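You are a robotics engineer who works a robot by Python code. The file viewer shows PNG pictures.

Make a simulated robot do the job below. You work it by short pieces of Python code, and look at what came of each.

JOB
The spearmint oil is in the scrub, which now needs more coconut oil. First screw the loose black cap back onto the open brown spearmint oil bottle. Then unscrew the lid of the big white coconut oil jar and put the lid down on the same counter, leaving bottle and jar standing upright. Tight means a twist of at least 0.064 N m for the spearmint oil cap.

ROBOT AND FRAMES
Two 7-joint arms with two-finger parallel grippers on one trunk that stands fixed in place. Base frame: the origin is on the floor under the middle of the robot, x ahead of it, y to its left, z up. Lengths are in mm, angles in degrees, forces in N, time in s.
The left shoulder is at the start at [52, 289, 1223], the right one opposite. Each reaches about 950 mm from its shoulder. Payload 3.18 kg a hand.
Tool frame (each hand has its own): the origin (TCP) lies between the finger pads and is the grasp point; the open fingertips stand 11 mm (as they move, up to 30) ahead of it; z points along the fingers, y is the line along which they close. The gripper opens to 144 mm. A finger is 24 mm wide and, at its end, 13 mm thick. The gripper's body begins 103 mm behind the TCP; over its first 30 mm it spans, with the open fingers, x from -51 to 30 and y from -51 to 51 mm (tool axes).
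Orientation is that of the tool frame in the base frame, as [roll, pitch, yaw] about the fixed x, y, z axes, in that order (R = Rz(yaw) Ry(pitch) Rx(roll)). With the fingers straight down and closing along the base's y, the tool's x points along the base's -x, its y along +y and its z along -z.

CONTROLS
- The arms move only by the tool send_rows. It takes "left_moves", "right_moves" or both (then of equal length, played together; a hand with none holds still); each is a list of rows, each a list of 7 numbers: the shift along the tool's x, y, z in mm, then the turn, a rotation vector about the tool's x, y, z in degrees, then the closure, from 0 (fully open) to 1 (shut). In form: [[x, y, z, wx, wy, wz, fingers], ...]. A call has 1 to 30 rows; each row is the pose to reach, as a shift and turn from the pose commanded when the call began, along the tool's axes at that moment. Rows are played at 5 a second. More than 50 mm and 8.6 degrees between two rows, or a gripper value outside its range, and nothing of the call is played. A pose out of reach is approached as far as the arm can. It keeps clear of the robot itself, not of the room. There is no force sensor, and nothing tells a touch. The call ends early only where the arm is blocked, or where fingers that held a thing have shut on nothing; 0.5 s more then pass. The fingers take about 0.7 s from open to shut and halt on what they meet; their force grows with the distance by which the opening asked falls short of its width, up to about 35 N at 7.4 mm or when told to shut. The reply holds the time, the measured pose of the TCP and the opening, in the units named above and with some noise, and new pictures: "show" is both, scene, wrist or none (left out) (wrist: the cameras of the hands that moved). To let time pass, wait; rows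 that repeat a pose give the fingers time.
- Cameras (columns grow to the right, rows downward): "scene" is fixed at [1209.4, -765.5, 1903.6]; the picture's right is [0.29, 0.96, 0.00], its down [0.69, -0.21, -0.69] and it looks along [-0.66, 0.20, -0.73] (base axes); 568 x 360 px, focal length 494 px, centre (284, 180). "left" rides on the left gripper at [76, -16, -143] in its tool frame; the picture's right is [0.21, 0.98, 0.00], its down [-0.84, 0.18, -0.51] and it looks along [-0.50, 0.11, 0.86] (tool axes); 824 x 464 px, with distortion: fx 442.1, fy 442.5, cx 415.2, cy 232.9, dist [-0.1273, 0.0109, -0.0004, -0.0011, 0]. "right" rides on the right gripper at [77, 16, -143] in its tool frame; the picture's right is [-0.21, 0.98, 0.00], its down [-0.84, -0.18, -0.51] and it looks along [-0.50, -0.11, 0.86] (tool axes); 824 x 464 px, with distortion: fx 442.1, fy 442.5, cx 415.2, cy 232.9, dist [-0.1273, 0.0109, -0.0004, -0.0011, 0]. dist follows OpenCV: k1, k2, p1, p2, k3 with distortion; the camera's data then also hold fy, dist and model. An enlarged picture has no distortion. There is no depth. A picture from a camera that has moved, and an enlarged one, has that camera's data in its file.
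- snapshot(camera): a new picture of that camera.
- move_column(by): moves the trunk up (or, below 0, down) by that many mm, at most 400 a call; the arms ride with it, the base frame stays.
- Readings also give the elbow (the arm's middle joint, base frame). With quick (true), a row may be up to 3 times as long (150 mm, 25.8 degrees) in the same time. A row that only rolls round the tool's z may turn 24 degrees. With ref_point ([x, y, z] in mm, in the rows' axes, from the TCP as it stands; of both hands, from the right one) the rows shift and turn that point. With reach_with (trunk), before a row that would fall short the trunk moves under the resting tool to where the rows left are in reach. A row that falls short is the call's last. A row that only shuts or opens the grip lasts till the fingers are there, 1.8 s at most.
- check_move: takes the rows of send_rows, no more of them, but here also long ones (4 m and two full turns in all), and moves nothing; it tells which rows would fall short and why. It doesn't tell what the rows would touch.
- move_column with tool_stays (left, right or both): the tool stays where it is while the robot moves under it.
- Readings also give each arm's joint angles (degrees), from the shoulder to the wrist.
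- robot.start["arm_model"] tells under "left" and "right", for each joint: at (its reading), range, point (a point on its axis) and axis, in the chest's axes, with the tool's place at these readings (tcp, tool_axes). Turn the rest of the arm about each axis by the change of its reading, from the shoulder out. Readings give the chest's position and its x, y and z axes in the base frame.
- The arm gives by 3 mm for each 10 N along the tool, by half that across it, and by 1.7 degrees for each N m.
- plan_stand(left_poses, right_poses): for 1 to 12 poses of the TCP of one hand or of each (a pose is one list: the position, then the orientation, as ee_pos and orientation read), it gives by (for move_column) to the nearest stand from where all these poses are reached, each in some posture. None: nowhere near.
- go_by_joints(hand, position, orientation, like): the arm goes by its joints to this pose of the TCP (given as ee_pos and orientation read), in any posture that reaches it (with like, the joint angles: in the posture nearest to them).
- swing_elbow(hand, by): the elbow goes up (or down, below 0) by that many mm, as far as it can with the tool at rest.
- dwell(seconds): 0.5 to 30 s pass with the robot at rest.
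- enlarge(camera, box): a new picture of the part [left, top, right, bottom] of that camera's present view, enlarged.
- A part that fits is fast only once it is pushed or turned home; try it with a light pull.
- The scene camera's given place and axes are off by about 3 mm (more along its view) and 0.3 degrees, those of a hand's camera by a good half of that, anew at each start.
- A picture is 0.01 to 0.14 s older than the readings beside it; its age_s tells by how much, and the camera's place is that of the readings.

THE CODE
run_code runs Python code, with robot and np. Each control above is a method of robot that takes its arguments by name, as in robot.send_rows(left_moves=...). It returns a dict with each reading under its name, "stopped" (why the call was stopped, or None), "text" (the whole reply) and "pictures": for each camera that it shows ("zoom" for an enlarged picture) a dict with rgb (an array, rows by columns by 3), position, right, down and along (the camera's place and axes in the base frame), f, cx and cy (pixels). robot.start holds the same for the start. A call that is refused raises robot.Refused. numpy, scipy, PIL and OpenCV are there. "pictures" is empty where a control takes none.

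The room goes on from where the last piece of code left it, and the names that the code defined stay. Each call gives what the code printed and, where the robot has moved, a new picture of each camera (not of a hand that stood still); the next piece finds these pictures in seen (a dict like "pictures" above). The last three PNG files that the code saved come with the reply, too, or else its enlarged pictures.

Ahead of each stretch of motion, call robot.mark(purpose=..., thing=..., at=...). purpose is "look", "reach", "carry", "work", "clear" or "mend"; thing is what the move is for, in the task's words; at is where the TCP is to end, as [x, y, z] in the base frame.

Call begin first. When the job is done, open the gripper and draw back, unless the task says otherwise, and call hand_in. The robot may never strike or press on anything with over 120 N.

Request:
begin()

```text
The code runs in /workdir/runs/start0.
t: 0.0
left_ee_pos: [420.0, -12.4, 1280.2]
left_orientation: [-179.9, 0.0, -179.9]
left_opening: 143.8
left_joint angles: [128.3, 7.3, -86.8, 82.9, -97.9, 126.3, -144.2]
left_elbow: [337.8, 303.2, 1447.8]
right_ee_pos: [59.5, -602.8, 1205.5]
right_orientation: [-179.9, 0.1, 179.9]
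right_opening: 143.7
right_joint angles: [117.6, 19.2, 51.6, 122.6, 11.5, 121.0, -14.7]
right_elbow: [342.0, -432.4, 1392.1]
trunk travel left (down, up): [-302.0, 67.0]
chest position: [32.5, 0.4, 1222.8]
chest axes: [[0.9999, 0.0, -0.0105], [0.0, 1.0, 0.0], [0.0105, 0.0, 0.9999]]
at 0 s; pictures: scene, right, left
```

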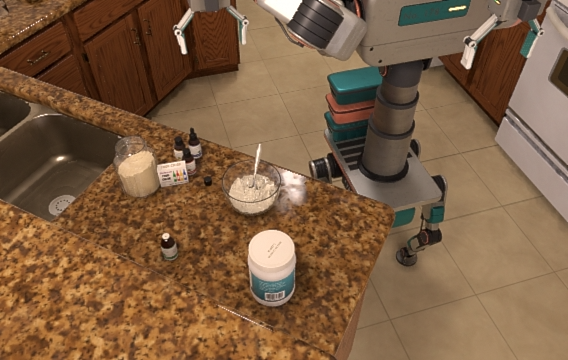

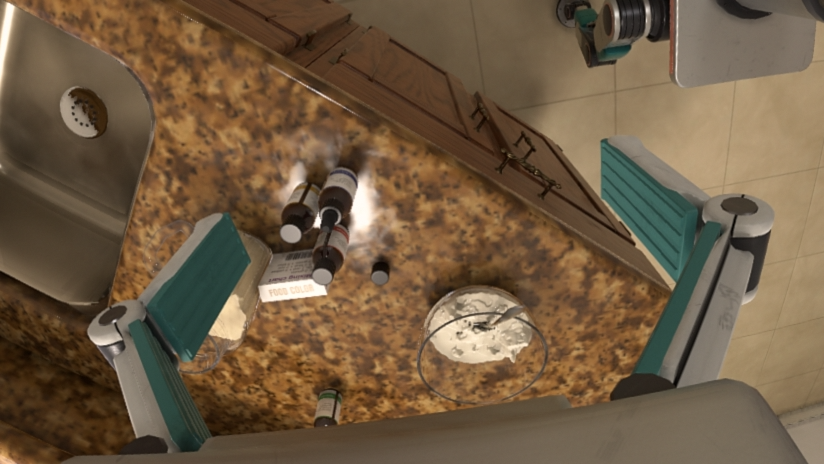

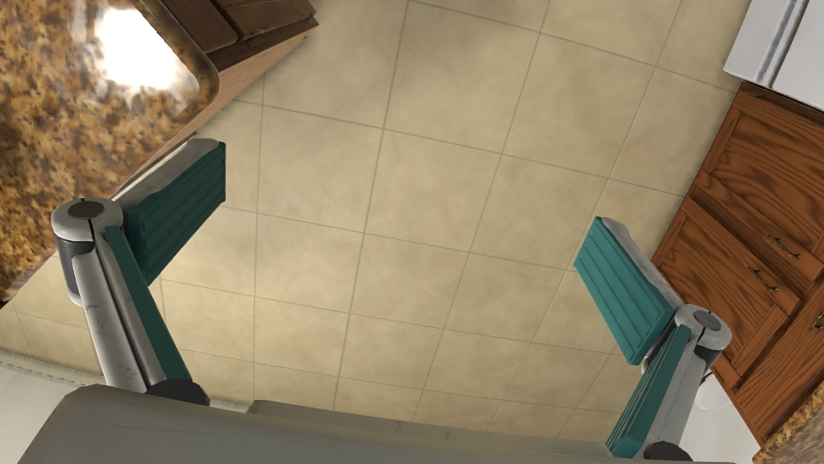

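```python
import json
from PIL import Image
S=robot.start
print(S.keys())
for k,v in S['pictures'].items():
    print(k,{a:b for a,b in v.items() if a!='rgb'})
print(json.dumps(S['arm_model'],default=str))
z1=robot.enlarge(camera='scene',box=[150,120,245,200])
z2=robot.enlarge(camera='scene',box=[130,215,225,275])
z3=robot.enlarge(camera='scene',box=[215,220,345,315])
for i,z in enumerate([z1,z2,z3]):
    p=z['pictures']['zoom']; print(p['rgb'].shape,{a:b for a,b in p.items() if a!='rgb'})
```

```text
dict_keys(['stopped', 'text', 't', 'left_ee_pos', 'left_orientation', 'left_opening', 'left_joint angles', 'left_elbow', 'right_ee_pos', 'right_orientation', 'right_opening', 'right_joint angles', 'right_elbow', 'trunk travel left (down, up)', 'chest position', 'chest axes', 'pictures', 'arm_model'])
scene {'position': array([1209.4, -765.5, 1903.6]), 'right': array([0.29 , 0.957, 0.   ]), 'down': array([ 0.6944, -0.2104, -0.6882]), 'along': array([-0.6586,  0.1996, -0.7255]), 'f': 494.5, 'cx': 284.0, 'cy': 180.0, 'age_s': 0.115}
right {'position': array([ -19.1, -586. , 1348.4]), 'right': array([2.084e-01, 9.781e-01, 4.000e-04]), 'down': array([ 0.8424, -0.1797,  0.5081]), 'along': array([ 0.4971, -0.1055, -0.8613]), 'f': 442.1, 'cx': 415.2, 'cy': 232.9, 'fy': 442.5, 'dist': array([-0.1273,  0.0109, -0.0004, -0.0011,  0.    ]), 'model': 'radial', 'age_s': 0.093}
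left {'position': array([ 342.8,  -30.1, 1422.9]), 'right': array([-0.2096,  0.9778, -0.0014]), 'down': array([0.8413, 0.1812, 0.5092]), 'along': array([ 0.4982,  0.1055, -0.8606]), 'f': 442.1, 'cx': 415.2, 'cy': 232.9, 'fy': 442.5, 'dist': array([-0.1273,  0.0109, -0.0004, -0.0011,  0.    ]), 'model': 'radial', 'age_s': 0.096}
{"left": {"at": [128.31, 7.28, -86.84, 82.93, -97.9, 126.31, -144.16], "range": [[-66.0, 170.0], [-23.0, 147.0], [-147.0, 147.0], [2.0, 144.0], [-164.0, 164.0], [-164.0, 164.0], [-172.0, 172.0]], "point": [[20.0, 215.6, 0.0], [20.0, 288.6, 0.0], [105.0, 302.4, 67.2], [305.4, 303.7, 227.6], [346.5, 207.4, 267.4], [383.2, -13.6, 312.2], [383.8, -13.6, 257.2]], "axis": [[0.0, -1.0, 0.0], [-0.6199, 0.0, 0.7847], [-0.7784, -0.1266, -0.6149], [0.6244, -0.0546, -0.7792], [-0.1605, 0.9673, -0.1963], [0.5011, 0.7027, 0.5051], [-0.0108, 0.0007, 0.9999]], "slides": [false, false, false, false, false, false, false], "tcp": [385.9, -13.8, 61.2], "tool_axes": [[-0.9999, -0.0007, -0.0108], [-0.0007, 1.0, -0.0007], [0.0108, -0.0007, -0.9999]]}, "right": {"at": [117.63, 19.21, 51.64, 122.6, 11.54, 120.98, -14.69], "range": [[-66.0, 170.0], [-23.0, 147.0], [-147.0, 147.0], [2.0, 144.0], [-164.0, 164.0], [-164.0, 164.0], [-172.0, 172.0]], "point": [[20.0, -215.7, 0.0], [20.0, -288.6, 0.0], [111.4, -324.5, 47.8], [308.4, -431.6, 172.8], [226.5, -500.7, 205.2], [24.1, -602.7, 234.1], [24.7, -602.7, 179.1]], "axis": [[0.0, -1.0, 0.0], [0.4638, 0.0, -0.886], [0.8366, -0.3291, 0.4379], [0.1827, -0.586, -0.7894], [-0.8858, -0.4465, 0.1264], [-0.2142, -0.8377, -0.5024], [0.0106, 0.0, -0.9999]], "slides": [false, false, false, false, false, false, false], "tcp": [26.7, -602.7, -16.9], "tool_axes": [[-0.9999, -0.0001, -0.0106], [-0.0001, 1.0, 0.0], [0.0106, 0.0, -0.9999]]}}
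(360, 568, 3) {'position': array([1209.4, -765.5, 1903.6]), 'right': array([0.29 , 0.957, 0.   ]), 'down': array([ 0.6944, -0.2104, -0.6882]), 'along': array([-0.6586,  0.1996, -0.7255]), 'f': 2225.5, 'cx': 673.2, 'cy': 270.0, 'age_s': 0.115}
(360, 568, 3) {'position': array([1209.4, -765.5, 1903.6]), 'right': array([0.29 , 0.957, 0.   ]), 'down': array([ 0.6944, -0.2104, -0.6882]), 'along': array([-0.6586,  0.1996, -0.7255]), 'f': 2956.9, 'cx': 920.8, 'cy': -208.6, 'age_s': 0.115}
(360, 568, 3) {'position': array([1209.4, -765.5, 1903.6]), 'right': array([0.29 , 0.957, 0.   ]), 'down': array([ 0.6944, -0.2104, -0.6882]), 'along': array([-0.6586,  0.1996, -0.7255]), 'f': 1874.1, 'cx': 299.2, 'cy': -151.6, 'age_s': 0.115}
at 0 s; pictures: 002_zoom.png, 003_zoom.png, 004_zoom.png
```

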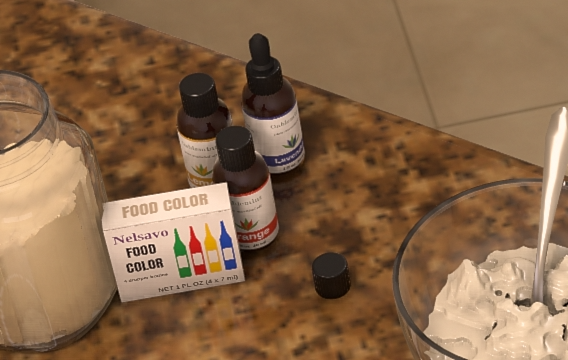

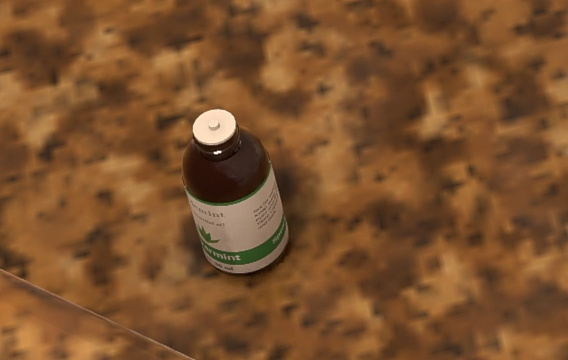

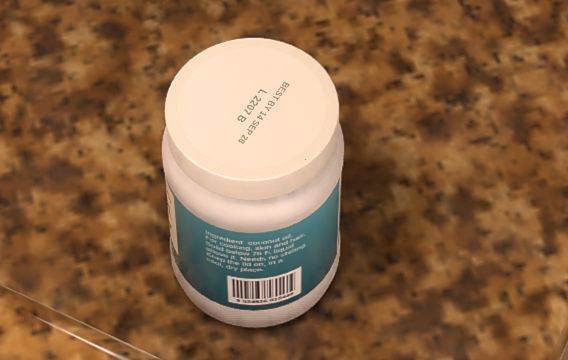

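```python
import cv2
from scipy.spatial.transform import Rotation as Rot
def ray(p,u,v):
    if 'dist' in p and p.get('dist') is not None:
        K=np.array([[p['f'],0,p['cx']],[0,p.get('fy',p['f']),p['cy']],[0,0,1]])
        x,y=cv2.undistortPointsIter(np.array([[[u,v]]],float),K,np.array(p['dist']),None,None,(3,100,1e-9))[0,0]
    else:
        x=(u-p['cx'])/p['f'];y=(v-p['cy'])/p['f']
    d=np.array(p['right'])*x+np.array(p['down'])*y+np.array(p['along'])
    return np.array(p['position'],float),d/np.linalg.norm(d)
def proj(p,P):
    P=np.atleast_2d(np.array(P,float))-np.array(p['position'])
    c=np.stack([P@p['right'],P@p['down'],P@p['along']],1)
    x=c[:,0]/c[:,2];y=c[:,1]/c[:,2]
    if 'dist' in p and p.get('dist') is not None:
        k1,k2,p1,p2,k3=p['dist'];r2=x*x+y*y;f=1+k1*r2+k2*r2*r2
        x,y=x*f+2*p1*x*y+p2*(r2+2*x*x),y*f+p1*(r2+2*y*y)+2*p2*x*y
    return np.stack([x*p['f']+p['cx'],y*p.get('fy',p['f'])+p['cy']],1)
def onz(p,u,v,z):
    o,d=ray(p,u,v);return o+d*(z-o[2])/d[2]
def tri(*rs):
    A=np.zeros((3,3));b=np.zeros(3)
    for o,d in rs:
        M=np.eye(3)-np.outer(d,d);A+=M;b+=M@o
    P=np.linalg.solve(A,b)
    return P,[round(float(np.linalg.norm(np.cross(P-o,d))),1) for o,d in rs]
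def zoom(cam,box,name=None,sc=2):
    p=robot.enlarge(camera=cam,box=[float(b) for b in box])['pictures']['zoom']
    if name:
        im=Image.fromarray(p['rgb']); im.resize((int(im.width*sc),int(im.height*sc)),Image.LANCZOS).save(name)
    return p
np.set_printoptions(precision=2,suppress=True)
zr_cap=zoom('right',[320,238,440,306],'a.png',1)
zr_bot=zoom('right',[268,372,388,440],'b.png',1)
zs_cap=zoom('scene',[177,161,240,201],'c.png',2)
```

```text
at 0 s; pictures: a.png, b.png, c.png
```

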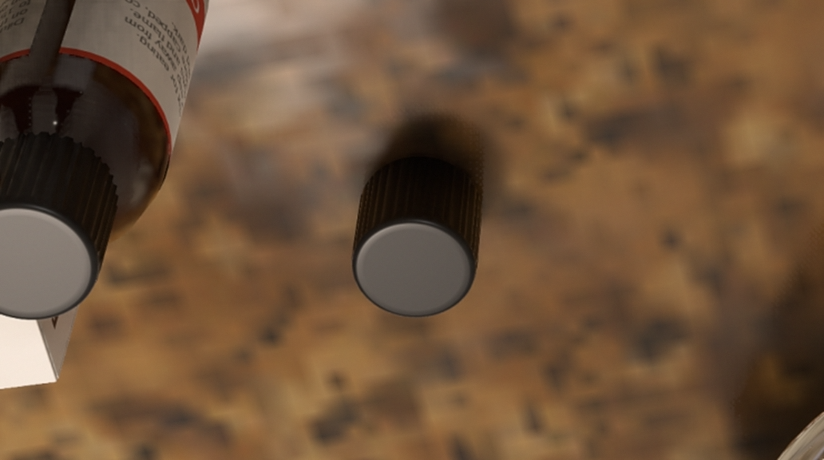

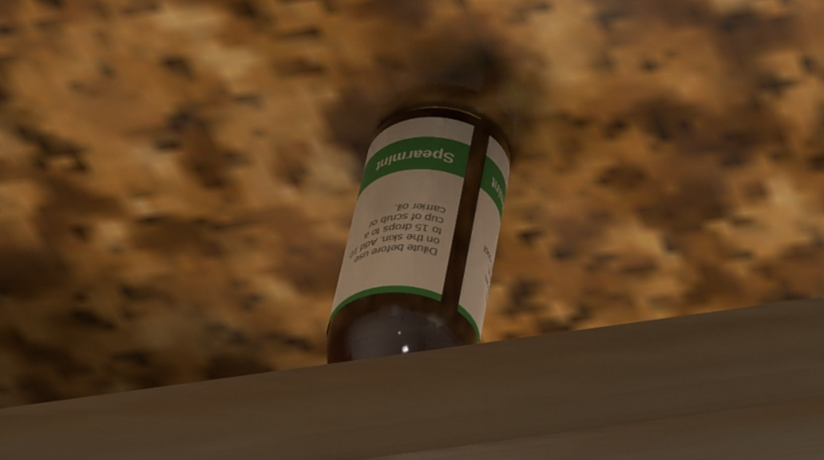

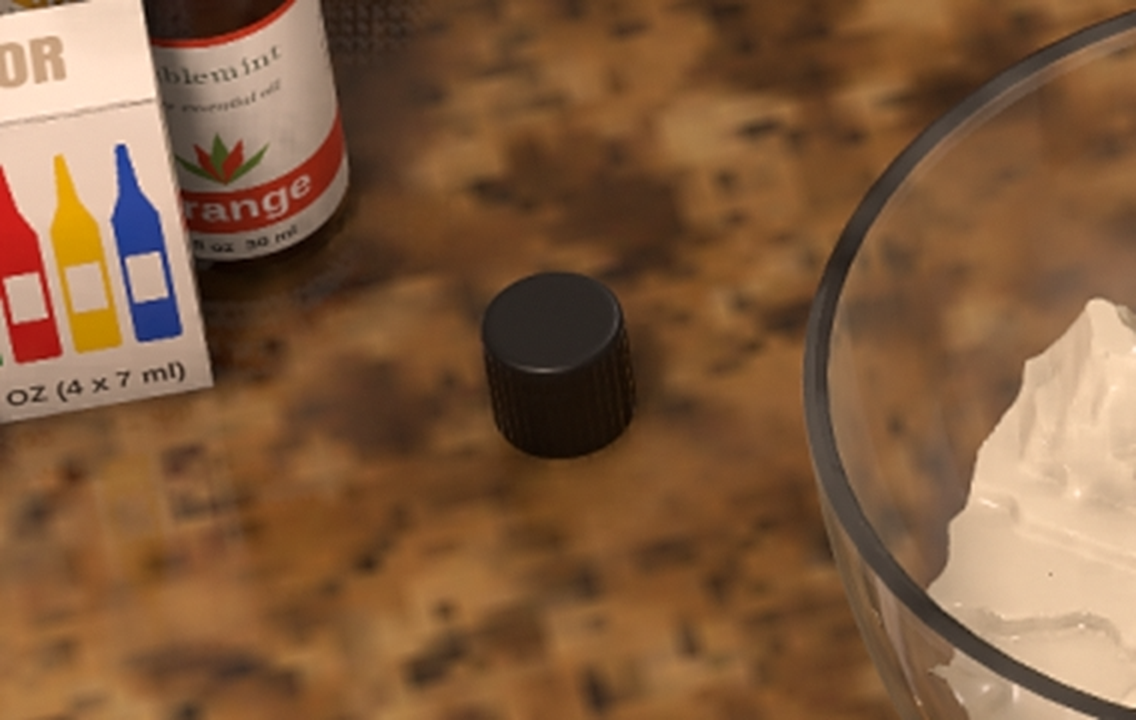

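```python
print(zr_cap['rgb'].shape, zr_cap['f'], zs_cap['f'])
capT,e=tri(ray(zr_cap,414,267.5),ray(zs_cap,553/2,322/2)); print(capT,e)
print('diam',123/zr_cap['f']*((capT-zr_cap['position'])@zr_cap['along']),71/zs_cap['f']*((capT-zs_cap['position'])@zs_cap['along']))
# box corner
zs_bot=zoom('scene',[137,226,200,266],'a.png',2)
zs_jar=zoom('scene',[205,222,340,312],'b.png',2)
zr_all=zoom('right',[220,150,580,410],'c.png',1.5)
```

```text
(460, 824, 3) 2960.6 4450.9
[ 268.69 -692.19  936.43] [3.5, 3.5]
diam 21.15045901531508 21.30946646582873
at 0 s; pictures: a.png, b.png, c.png
```

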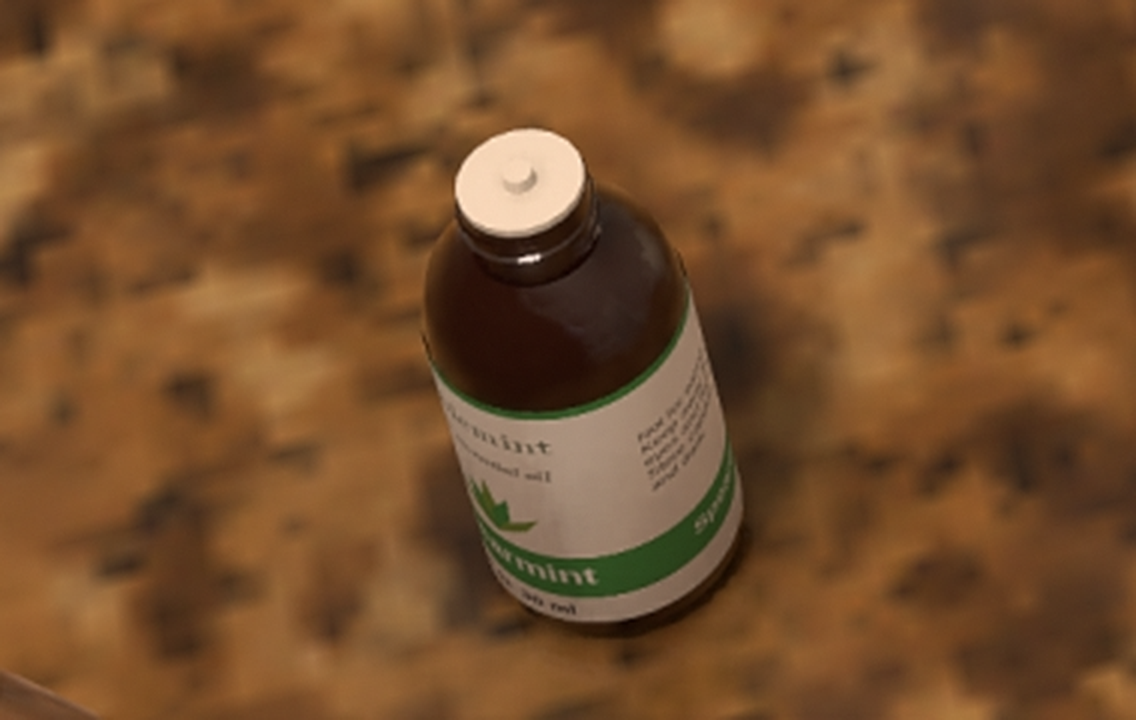

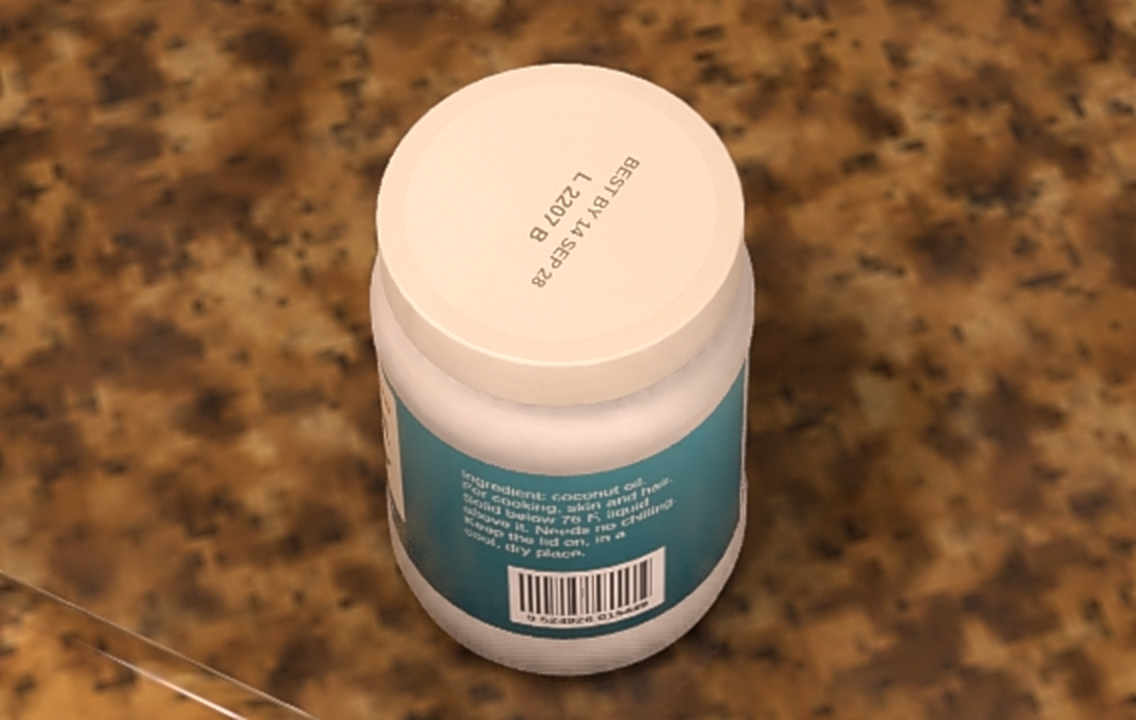

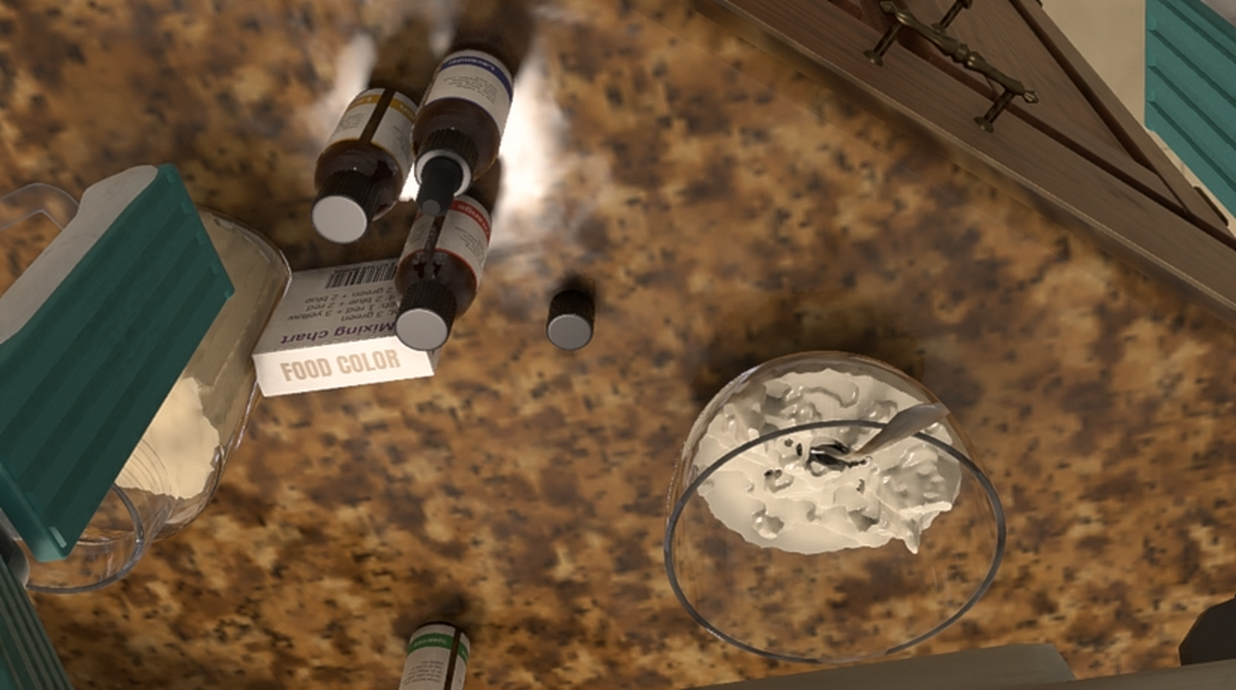

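```python
def ortho(p,x0,x1,y0,y1,z,res=1.0):
    xs=np.arange(x0,x1,res);ys=np.arange(y0,y1,res)
    X,Y=np.meshgrid(xs,ys,indexing='ij')
    uv=proj(p,np.stack([X.ravel(),Y.ravel(),np.full(X.size,z)],1)).astype(np.float32)
    return cv2.remap(p['rgb'],uv[:,0].reshape(X.shape)-0.5,uv[:,1].reshape(X.shape)-0.5,cv2.INTER_CUBIC)
tiles=[]
for (l,t) in [(0,60),(140,60),(280,60),(0,140),(140,140),(280,140),(0,235),(140,235),(280,235)]:
    tiles.append(zoom('scene',[l,t,l+190,t+120]))
def mosaic(tiles,x0,x1,y0,y1,z,res=1.0):
    out=None
    for p in tiles:
        o=ortho(p,x0,x1,y0,y1,z,res)
        m=cv2.erode((o.sum(2)>0).astype(np.uint8),np.ones((5,5),np.uint8))>0
        if out is None: out=np.zeros_like(o)
        out[m]=o[m]
    return out
def grid(im,x0,x1,y0,y1,res=1.0,step=100):
    im=im.copy()
    for x in range(int(np.ceil(x0/step)*step),x1,step):
        r=int((x-x0)/res);cv2.line(im,(0,r),(im.shape[1],r),(0,255,255),1);cv2.putText(im,str(x),(2,r-2),0,0.5,(255,255,255),1)
    for y in range(int(np.ceil(y0/step)*step),y1,step):
        c=int((y-y0)/res);cv2.line(im,(c,0),(c,im.shape[0]),(0,255,255),1);cv2.putText(im,str(y),(c+2,14),0,0.5,(255,255,255),1)
    return im
m=mosaic(tiles,-100,900,-1250,-50,917)
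Image.fromarray(grid(m,-100,900,-1250,-50)).save('a.png')
a=mosaic(tiles,100,560,-900,-400,917,0.5);b=ortho(zr_all,100,560,-900,-400,917,0.5)
Image.fromarray(np.hstack([grid(a,100,560,-900,-400,0.5,50),grid(b,100,560,-900,-400,0.5,50)])).save('b.png')
# offsets by patches
def g(im): 
    x=cv2.cvtColor(im,cv2.COLOR_RGB2GRAY).astype(np.float32); return cv2.GaussianBlur(x,(0,0),1.5)-cv2.GaussianBlur(x,(0,0),15)
A=g(a);B=g(b)
for (x,y) in [(340,-700),(400,-700),(450,-720),(200,-660),(220,-600),(430,-780),(500,-700)]:
    r=int((x-100)*2);c=int((y+900)*2)
    T=B[r-50:r+50,c-50:c+50];W=A[r-90:r+90,c-90:c+90]
    R=cv2.matchTemplate(W,T,cv2.TM_CCOEFF_NORMED);_,mx,_,loc=cv2.minMaxLoc(R)
    print((x,y),round(mx,2),'scene-right dx,dy',(loc[1]-40)/2,(loc[0]-40)/2)
```

```text
(340, -700) 0.99 scene-right dx,dy -2.0 -6.5
(400, -700) 0.99 scene-right dx,dy -1.5 -6.5
(450, -720) 1.0 scene-right dx,dy -1.5 -6.5
(200, -660) 0.71 scene-right dx,dy -3.0 -7.0
(220, -600) 0.81 scene-right dx,dy -2.0 -6.0
(430, -780) 0.93 scene-right dx,dy -1.5 -6.0
(500, -700) 0.99 scene-right dx,dy -1.5 -6.0
at 0 s; pictures: a.png, b.png
```

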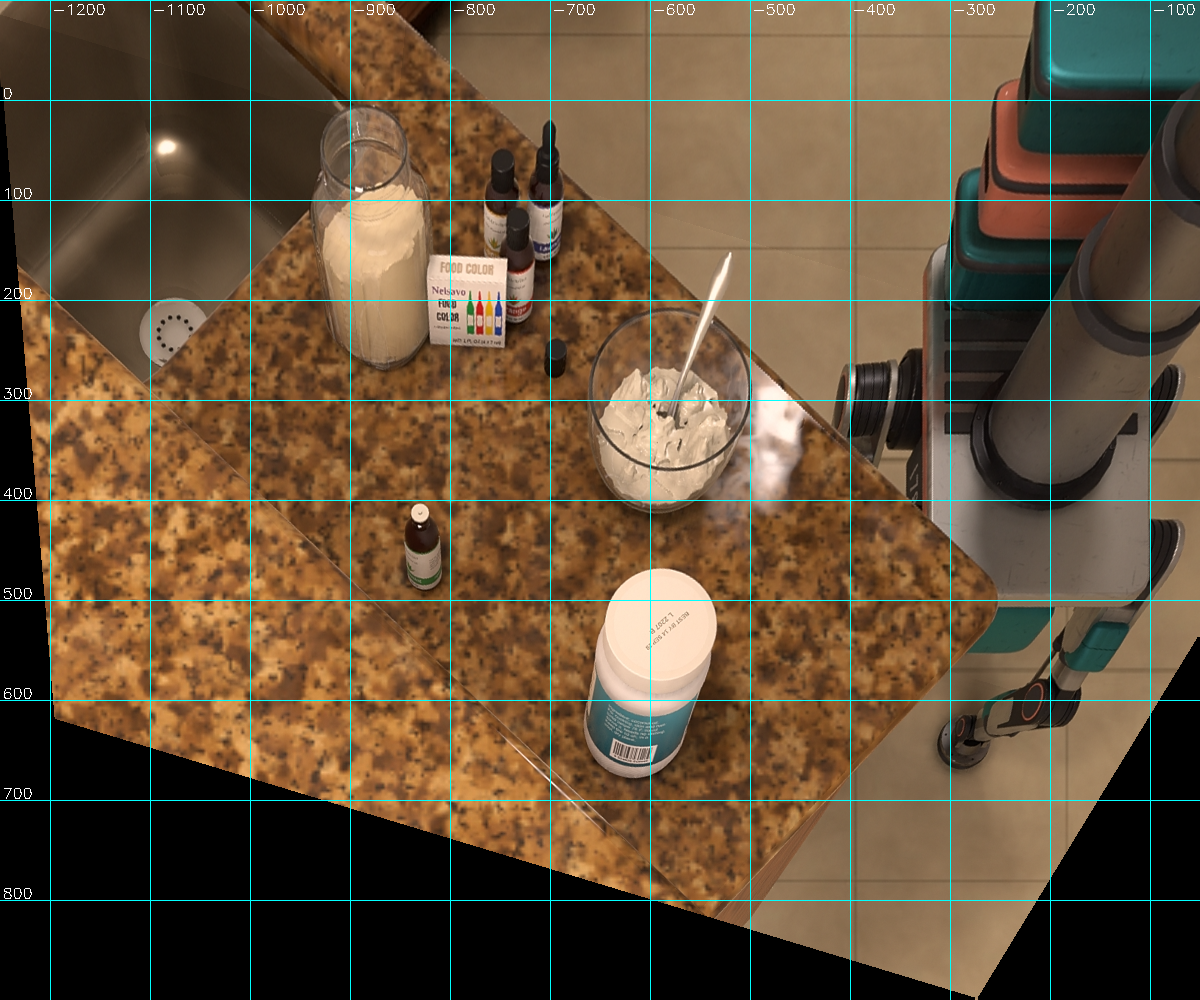

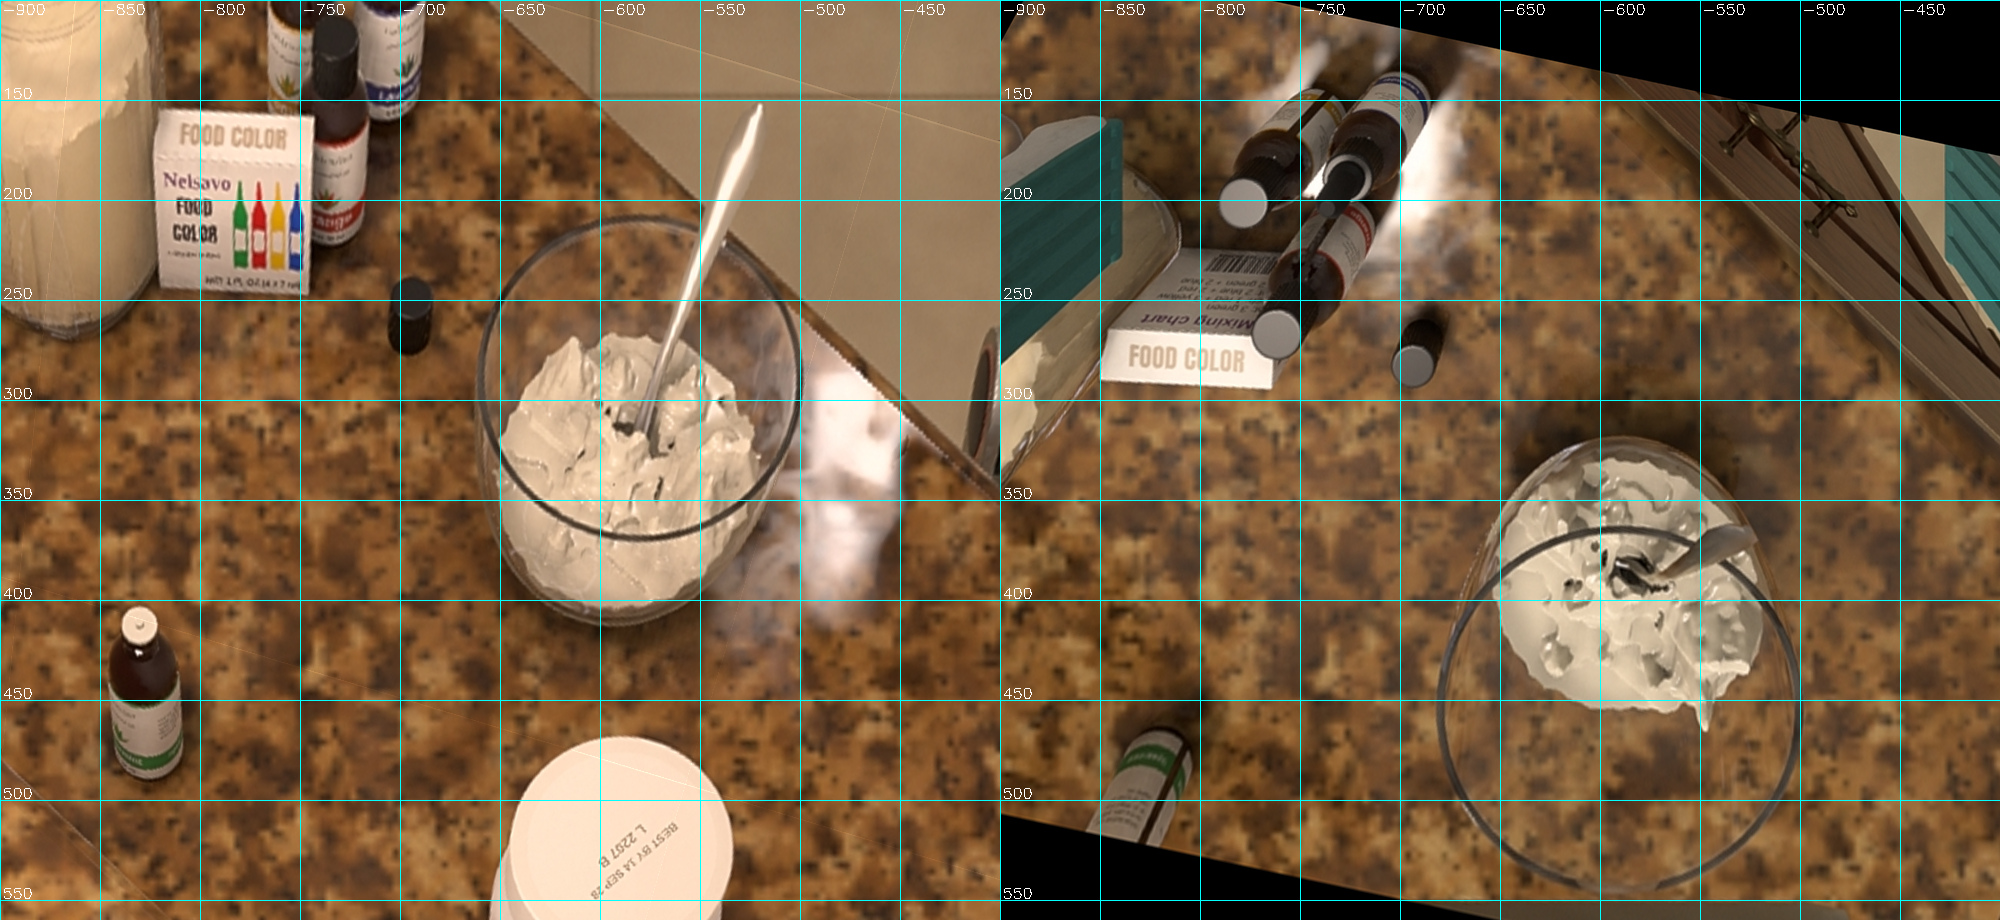

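```python
from scipy.optimize import least_squares
def circ(c,r,z,n=180):
    t=np.linspace(0,2*np.pi,n);return np.stack([c[0]+r*np.cos(t),c[1]+r*np.sin(t),np.full(n,z)],1)
def fitc(p,pts,z,sc=1):
    P=np.array([onz(p,u/sc,v/sc,z) for u,v in pts])[:,:2]
    s=least_squares(lambda q:np.linalg.norm(P-q[:2],axis=1)-q[2],[*P.mean(0),20]);return s.x,np.abs(s.fun).max()
def overlay(p,curves,name,sc=2):
    im=np.array(Image.fromarray(p['rgb']).resize((int(p['rgb'].shape[1]*sc),int(p['rgb'].shape[0]*sc)),Image.LANCZOS))
    for C in curves:
        uv=proj(p,C)*sc
        for u,v in uv:
            if abs(u)<1e4 and abs(v)<1e4: cv2.circle(im,(int(u),int(v)),1,(0,255,255),-1)
    if name: Image.fromarray(im).save(name)
    return im
for z in (990,995,1000): print('bottle top',z,fitc(zs_bot,[(455,188),(586,176),(525,128),(517,237)],z,2))
print('bottle base',fitc(zs_bot,[(520,606),(560,628),(615,636),(680,618),(725,580),(745,530)],918,2))
for z in (1055,1060,1065,1070): print('lid top',z,fitc(zs_jar,[(377,215),(745,210),(562,63),(562,367),(430,320),(690,322)],z,2))
print('jar base',fitc(zs_jar,[(410,575),(450,632),(510,667),(570,676),(640,660),(700,613),(735,555)],920,2))
AM=S['arm_model']; chestP=np.array(S['chest position']); chestR=np.array(S['chest axes']).T
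def fk(h,q,dz=0):
    m=AM[h];R=np.eye(3);t=np.zeros(3);pts=[]
    for i in range(7):
        a=np.array(m['axis'][i]);a=a/np.linalg.norm(a);p=np.array(m['point'][i])
        pts.append(R@p+t)
        Ri=Rot.from_rotvec(a*np.radians(q[i]-m['at'][i])).as_matrix()
        t=R@(p-Ri@p)+t;R=R@Ri
    P=R@np.array(m['tcp'])+t;Rt=R@np.array(m['tool_axes']).T
    c=chestP+[0,0,dz]
    return chestR@P+c,chestR@Rt,[chestR@p+c for p in pts]
def Rof(o): return Rot.from_euler('xyz',o,degrees=True).as_matrix()
def eul(R): return Rot.from_matrix(R).as_euler('xyz',degrees=True)
def Rdown(psi): return Rof([180,0,psi])
def Rside(head,tilt):
    h,t=np.radians([head,tilt]);z=np.array([np.cos(h)*np.cos(t),np.sin(h)*np.cos(t),-np.sin(t)])
    x=np.array([np.cos(h)*np.sin(t),np.sin(h)*np.sin(t),np.cos(t)]);return np.stack([x,np.cross(z,x),z],1)
def pose(P,R): return [float(v) for v in list(P)+list(eul(R))]
for P,hd,tl in [((473,-823,950),-69,20),((625,-610,980),-57,5),((540,-450,980),-60,5),((520,-410,980),-60,5),((500,-370,980),-60,5),((500,-370,950),-60,20),((520,-410,950),-70,20),((520,-410,980),-80,5)]:
    r=robot.plan_stand(left_poses=[pose(P,Rside(hd,tl))]);print(P,hd,tl,r['text'])
zoom('scene',[440,0,568,81],'a.png',1.5);zoom('scene',[150,0,278,81],'b.png',1.5)
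```

```text
bottle top 990 (array([ 471.49, -825.63,    8.49]), np.float64(0.22448166544959136))
bottle top 995 (array([ 475.53, -825.3 ,    8.44]), np.float64(0.223253110886505))
bottle top 1000 (array([ 479.57, -824.97,    8.39]), np.float64(0.22202455629037132))
bottle base (array([ 475.98, -825.03,   16.27]), np.float64(0.22875275277046114))
lid top 1055 (array([ 619.82, -613.61,   48.15]), np.float64(0.4561580964204097))
lid top 1060 (array([ 623.3 , -614.51,   47.86]), np.float64(0.4534703866531089))
lid top 1065 (array([ 626.77, -615.4 ,   47.58]), np.float64(0.4507826768517518))
lid top 1070 (array([ 630.24, -616.3 ,   47.3 ]), np.float64(0.4480949671299683))
jar base (array([ 631.36, -617.29,   47.48]), np.float64(0.885241619887033))
(473, -823, 950) -69 20 by: None
(625, -610, 980) -57 5 by: None
(540, -450, 980) -60 5 by: None
(520, -410, 980) -60 5 by: None
(500, -370, 980) -60 5 by: -100.0
(500, -370, 950) -60 20 by: -100.0
(520, -410, 950) -70 20 by: None
(520, -410, 980) -80 5 by: -100.0
at 0 s; pictures: scene, a.png, b.png
```

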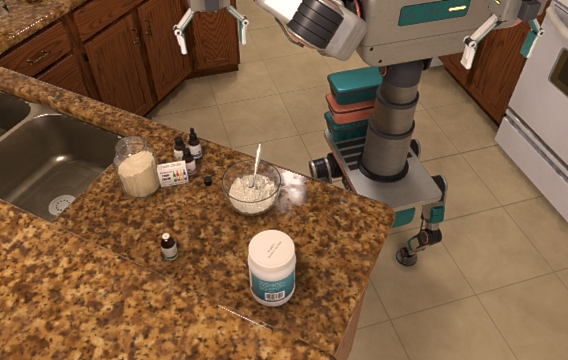

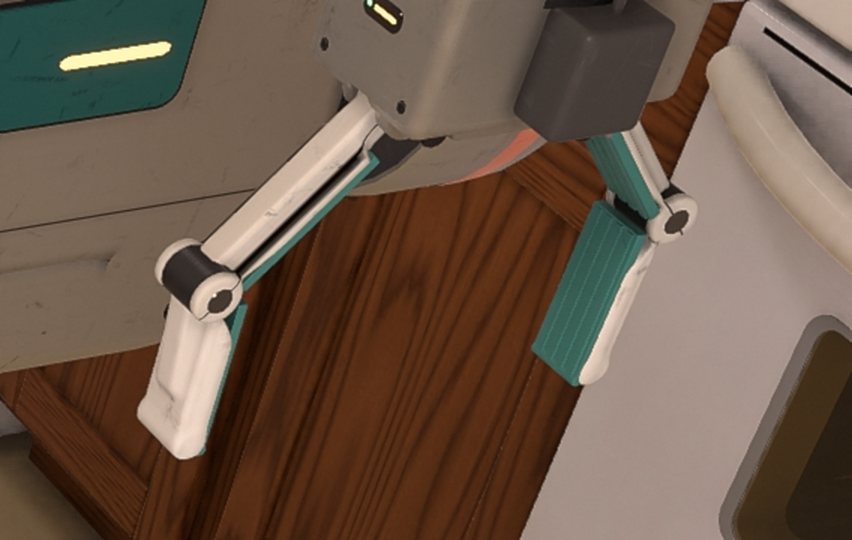

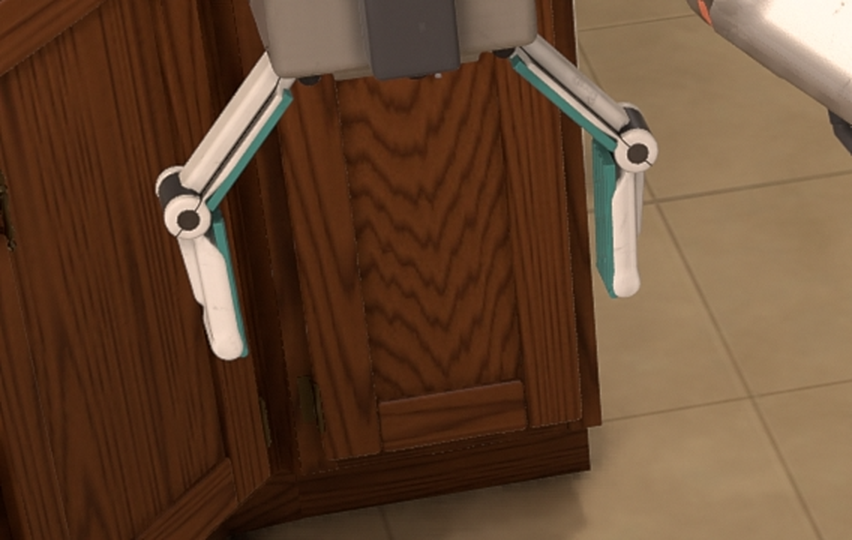

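```python
m=mosaic(tiles,250,800,-700,-200,917,0.5)
Image.fromarray(grid(m,250,800,-700,-200,0.5,50)).save('a.png')
def ik(h,P,R,q0,dz=0,w=0.02,qn=None):
    rg=np.array(AM[h]['range']);q0=np.clip(q0,rg[:,0]+.01,rg[:,1]-.01)
    qn=q0 if qn is None else qn
    def f(q):
        p,r,_=fk(h,q,dz)
        return np.r_[p-P,np.degrees(Rot.from_matrix(r@R.T).as_rotvec())*3,w*(q-qn)]
    s=least_squares(f,q0,bounds=(rg[:,0],rg[:,1]),max_nfev=60)
    return s.x,np.linalg.norm(s.fun[:6])
def interp(P0,R0,P1,R1,n):
    rv=Rot.from_matrix(R1@R0.T).as_rotvec()
    return [(np.array(P0)+(np.array(P1)-P0)*t,Rot.from_rotvec(rv*t).as_matrix()@R0) for t in np.linspace(0,1,n+1)[1:]]
def torows(P0,R0,ps,g):
    g=np.broadcast_to(g,len(ps))
    return [[float(v) for v in np.r_[R0.T@(np.array(P)-P0),np.degrees(Rot.from_matrix(R0.T@R).as_rotvec()),gg]] for (P,R),gg in zip(ps,g)]
PL0=np.array(S['left_ee_pos']);RL0=Rof(S['left_orientation']);PR0=np.array(S['right_ee_pos']);RR0=Rof(S['right_orientation'])
for dz in (0,-60,-100):
  for P,hd,tl in [((500,-345,950),-60,20),((500,-345,950),-75,20),((500,-345,980),-60,5),((500,-345,980),-75,5)]:
    q=np.array(AM['left']['at'])
    for p,r in interp(PL0,RL0,P,Rside(hd,tl),8): q,e=ik('left',p,r,q,dz)
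    print(dz,P,hd,tl,q.round(0),round(e,1),fk('left',q,dz)[2][3].round(0))
for P,hd,tl in [((500,-345,950),-60,20),((500,-345,950),-75,20),((500,-345,980),-60,5),((500,-345,980),-75,5)]:
    print(robot.check_move(left_moves=torows(PL0,RL0,interp(PL0,RL0,P,Rside(hd,tl),20),0))['text'])
```

```text
0 (500, -345, 950) -60 20 [  46.  -11.  -70.   78. -164.   40.    6.] 21.1 [312. 189. 985.]
0 (500, -345, 950) -75 20 [  43.  -12.  -63.   76. -146.   42.  -23.] 0.0 [298. 183. 974.]
0 (500, -345, 980) -60 5 [  18.  -23.  -47.   81. -164.   30.  -32.] 3.9 [169. 126. 917.]
0 (500, -345, 980) -75 5 [  35.  -13.  -57.   76. -128.   27.  -41.] 0.0 [265. 183. 945.]
-60 (500, -345, 950) -60 20 [  73.   -9.  -90.   83. -164.   43.   42.] 18.0 [ 390.  199. 1057.]
-60 (500, -345, 950) -75 20 [  50.  -12.  -64.   81. -149.   47.  -15.] 0.0 [326. 187. 943.]
-60 (500, -345, 980) -60 5 [  22.  -23.  -47.   85. -164.   37.  -31.] 13.3 [193. 126. 868.]
-60 (500, -345, 980) -75 5 [  39.  -13.  -57.   82. -139.   34.  -29.] 0.0 [284. 181. 901.]
-100 (500, -345, 950) -60 20 [  84.  -10.  -95.   86. -164.   44.   55.] 12.9 [ 403.  195. 1082.]
-100 (500, -345, 950) -75 20 [  55.  -12.  -64.   83. -149.   49.  -10.] 0.0 [344. 188. 927.]
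-100 (500, -345, 980) -60 5 [  27.  -23.  -47.   87. -164.   41.  -28.] 19.0 [215. 126. 839.]
-100 (500, -345, 980) -75 5 [  43.  -13.  -56.   84. -144.   37.  -22.] 0.0 [300. 180. 877.]
every row is in reach
every row is in reach
every row is in reach
every row is in reach
at 0 s; pictures: scene, a.png
```

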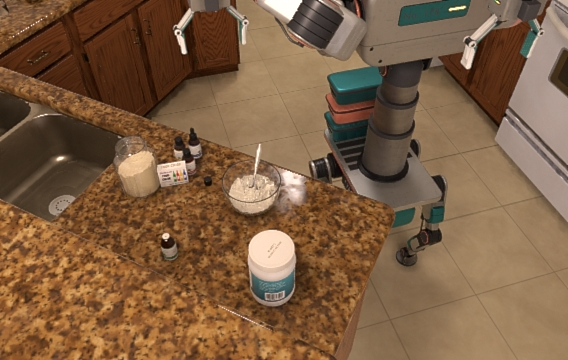

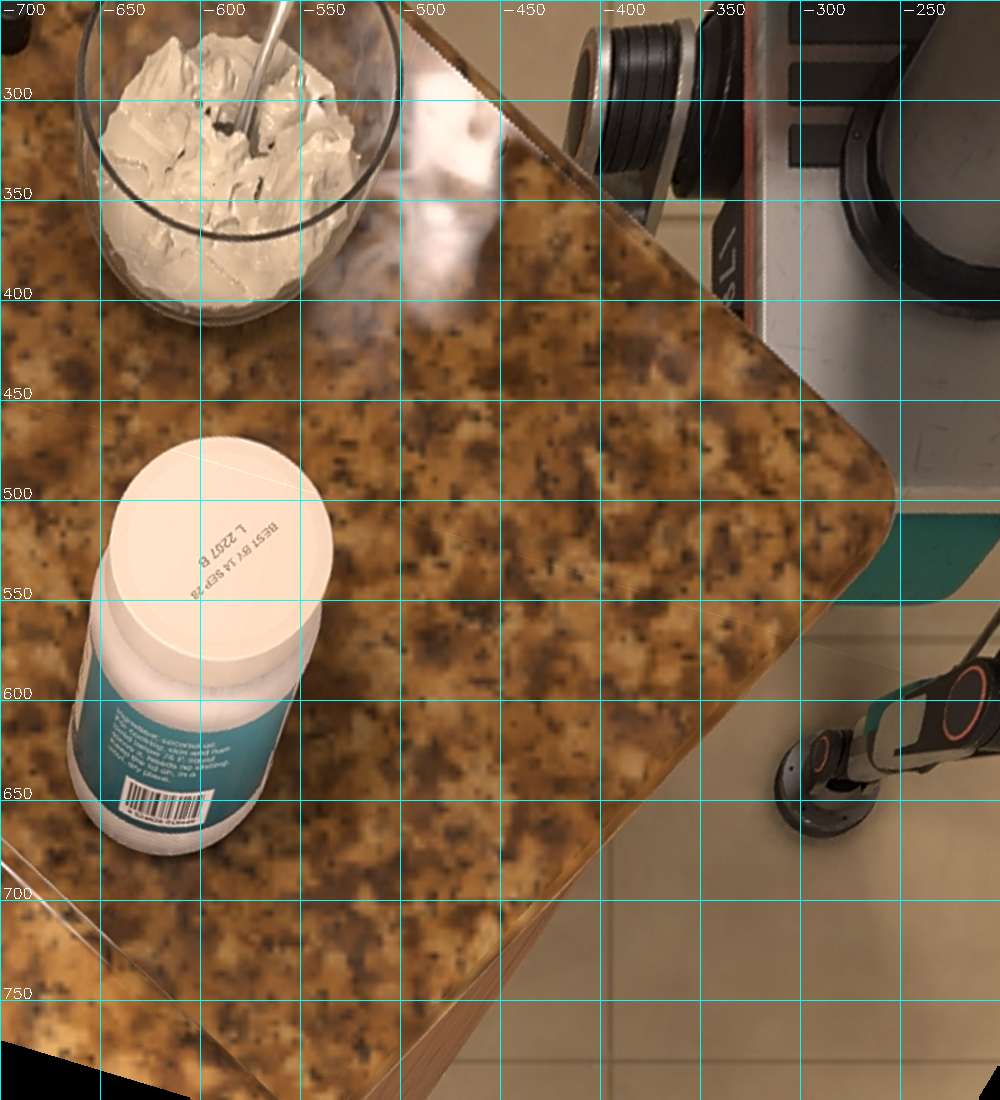

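```python
for P,hd,tl in [((505,-365,948),-70,20),((505,-385,948),-70,20),((505,-365,975),-70,5),((505,-385,975),-70,5),((515,-400,975),-75,5),((515,-420,975),-80,5)]:
    print(P,hd,tl,robot.check_move(left_moves=torows(PL0,RL0,interp(PL0,RL0,P,Rside(hd,tl),20),0))['text'])
q=np.array(AM['right']['at']);P,psi=PR0,180
for P1,psi1 in [((476,-821,1075),225),((476,-821,976),225),((505,-345,976),280),((268,-692,950),225),((505,-345,1010),400),((505,-345,1010),240),((631,-613,1070),240),((505,-345,1070),240)]:
    for t in np.linspace(0,1,9)[1:]:
        q,e=ik('right',P+(np.array(P1)-P)*t,Rdown(psi+(psi1-psi)*t),q)
    P,psi=np.array(P1,float),psi1
    print(P1,psi1,q.round(0),round(e,1),fk('right',q)[2][3].round(0),'psi+j7',round(psi+q[6]))
ps=interp(PR0,RR0,(476,-821,1075),Rdown(225),10)+interp((476,-821,1075),Rdown(225),np.array((476,-821,970)),Rdown(225),3)+interp((476,-821,970),Rdown(225),np.array((631,-613,1110)),Rdown(225),5)
print(robot.check_move(right_moves=torows(PR0,RR0,ps,0))['text'])
```

```text
(505, -365, 948) -70 20 every row is in reach
(505, -385, 948) -70 20 left hand would fall short: row 20 (row 20: the arm would meet the robot's body; short by 14.0 mm and 3.0 degrees; the last pose is in reach with the trunk moved by -150.0 mm; with reach_with the robot looks for a place from which the rows are in reach)
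(505, -365, 975) -70 5 every row is in reach
(505, -385, 975) -70 5 every row is in reach
(515, -400, 975) -75 5 left hand would fall short: row 20 (row 20: the arm would meet the robot's body; short by 8.0 mm and 2.0 degrees; the last pose is in reach with the trunk moved by -50.0 mm; with reach_with the robot looks for a place from which the rows are in reach)
(515, -420, 975) -80 5 left hand would fall short: row 19, 20 (row 19: the arm would meet the robot's body; short by 9.0 mm and 2.0 degrees; the last pose is in reach with the trunk moved by -100.0 mm; with reach_with the robot looks for a place from which the rows are in reach)
(476, -821, 1075) 225 [ 97.  36.  72.  33.  54. 128.  21.] 0.0 [ 328. -525. 1261.] psi+j7 246
(476, -821, 976) 225 [ 85.  33.  78.  39.  65. 118.  24.] 0.0 [ 339. -514. 1202.] psi+j7 249
(505, -345, 976) 280 [133. -23. 147. 108.  40.  60.  11.] 6.7 [ 324. -162. 1432.] psi+j7 291
(268, -692, 950) 225 [128.  20. 114. 109.  45.  56.  12.] 0.0 [ 325. -437. 1415.] psi+j7 237
(505, -345, 1010) 400 [ 137.  -23.  147.  108.   35.   63. -107.] 6.3 [ 308. -162. 1451.] psi+j7 293
(505, -345, 1010) 240 [137. -23. 147. 108.  35.  63.  53.] 6.4 [ 308. -162. 1451.] psi+j7 293
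(631, -613, 1070) 240 [117.  14. 133.  45.   8.  95.  48.] 0.0 [ 374. -398. 1358.] psi+j7 288
(505, -345, 1070) 240 [144. -23. 147. 106.  25.  70.  56.] 4.8 [ 279. -162. 1479.] psi+j7 296
every row is in reach
at 0 s; pictures: scene
```

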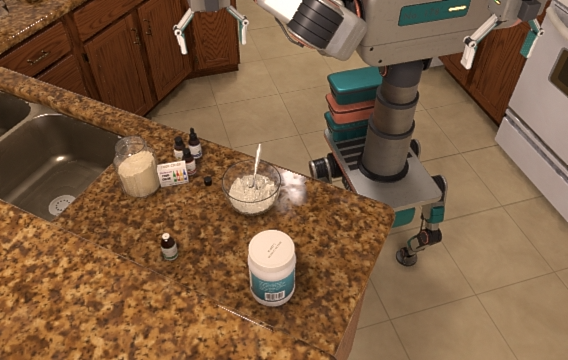

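```python
from scipy.interpolate import PchipInterpolator
# state: right = [x,y,z,psi,0,opening], left = [x,y,z,heading,tilt,opening]
cmd={'right':np.array([*PR0,180,0,144.]),'left':None}
cmdPR={'right':(PR0.copy(),RR0.copy()),'left':(PL0.copy(),RL0.copy())}
def Rs(h,s): return Rdown(s[3]) if h=='right' else Rside(s[3],s[4])
def prof(n,ramp=2.5):
    t=(np.arange(n)+.5);v=np.minimum(1,np.minimum(t,n-t)/ramp);return np.cumsum(v)/v.sum()
def curve(h,wps,v=42,w=8,n=None):
    W=np.array([cmd[h]]+[np.array(x,float) for x in wps])
    cost=lambda D:np.maximum(np.maximum(np.linalg.norm(D[:,:3],axis=1)/v,np.linalg.norm(D[:,3:5],axis=1)/w),np.abs(D[:,5])/40)+1e-9
    u=np.r_[0,np.cumsum(cost(np.diff(W,axis=0)))]
    D=PchipInterpolator(u,W)(np.linspace(0,u[-1],1000));s=np.r_[0,np.cumsum(cost(np.diff(D,axis=0)))]
    if n is None:
        n=1
        while np.diff(np.r_[0,prof(n)]).max()*s[-1]>1: n+=1
    return np.stack([np.interp(prof(n)*s[-1],s,D[:,k]) for k in range(6)],1)
def rows(h,C): return torows(*cmdPR[h],[(c[:3],Rs(h,c)) for c in C],np.clip(1-np.array(C)[:,5]/144,0,1))
def rep(r):
    print('t',r['t'],'stopped',r['stopped'],'chest',r['chest position'])
    for h in('left','right'): print(h,r[h+'_ee_pos'],r[h+'_orientation'],'open',r[h+'_opening'],'q',r[h+'_joint angles'],'elbow',r[h+'_elbow'])
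def play(right=None,left=None,check=False,**kw):
    global last
    a={}
    if right is not None:a['right_moves']=rows('right',right)
    if left is not None:a['left_moves']=rows('left',left)
    if check: return robot.check_move(**a)['text']
    r=robot.send_rows(**a,**kw);last=r
    for h,C in(('right',right),('left',left)):
        if C is not None: cmd[h]=np.array(C[-1],float);cmdPR[h]=(cmd[h][:3].copy(),Rs(h,cmd[h]))
    rep(r)
    if r['stopped']: print(r['text'])
    return r
Wp=np.array([505.,-348.])
RLb=Rside(-70,20); PLs=np.array([*Wp,950])-RLb[:,2]*130
n=19
lp=[(PL0+(PLs-PL0)*t,Rot.from_rotvec(Rot.from_matrix(RLb@RL0.T).as_rotvec()*t).as_matrix()@RL0) for t in prof(n)]
print(PLs,np.degrees(Rot.from_matrix(RLb@RL0.T).magnitude())*np.diff(prof(n)).max())
lrows=torows(PL0,RL0,lp,prof(n)*(1-80/144))
C=curve('right',[[476,-821,1065,225,0,75]],n=n)
t=robot.check_move(left_moves=lrows,right_moves=rows('right',C))['text'];print(t)
if t.startswith('every'):
    robot.mark(purpose='reach',thing='spearmint oil bottle',at=[476,-821,978])
    r=robot.send_rows(left_moves=lrows,right_moves=rows('right',C));last=r
    cmd['left']=np.array([*PLs,-70,20,80.]);cmdPR['left']=(PLs.copy(),RLb)
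    cmd['right']=C[-1].copy();cmdPR['right']=(C[-1][:3].copy(),Rdown(225))
    print(r['text'])
```

```text
[ 463.22 -233.21  994.46] 7.459166249287667
every row is in reach
t: 4.4
left_ee_pos: [461.2, -234.5, 993.2]
left_orientation: [-179.2, -70.1, -70.8]
left_opening: 80.1
left_joint angles: [43.0, 5.4, -66.2, 106.7, -163.0, 52.9, -0.6]
left_elbow: [312.2, 293.5, 963.0]
right_ee_pos: [475.5, -819.5, 1063.9]
right_orientation: [179.8, 0.0, -134.8]
right_opening: 75.1
right_joint angles: [93.2, 35.2, 68.9, 35.6, 58.1, 129.5, 18.6]
right_elbow: [334.5, -522.6, 1245.3]
left joints allow a turn about the tool's z of: [190.0, -190.0]
right joints allow a turn about the tool's z of: [160.0, -210.0]
trunk travel left (down, up): [-302.0, 67.0]
chest position: [32.6, 0.4, 1222.8]
chest axes: [[0.9999, 0.0, -0.0107], [0.0, 1.0, -0.0001], [0.0107, 0.0001, 0.9999]]
at 4 s; pictures: scene, right, left
```

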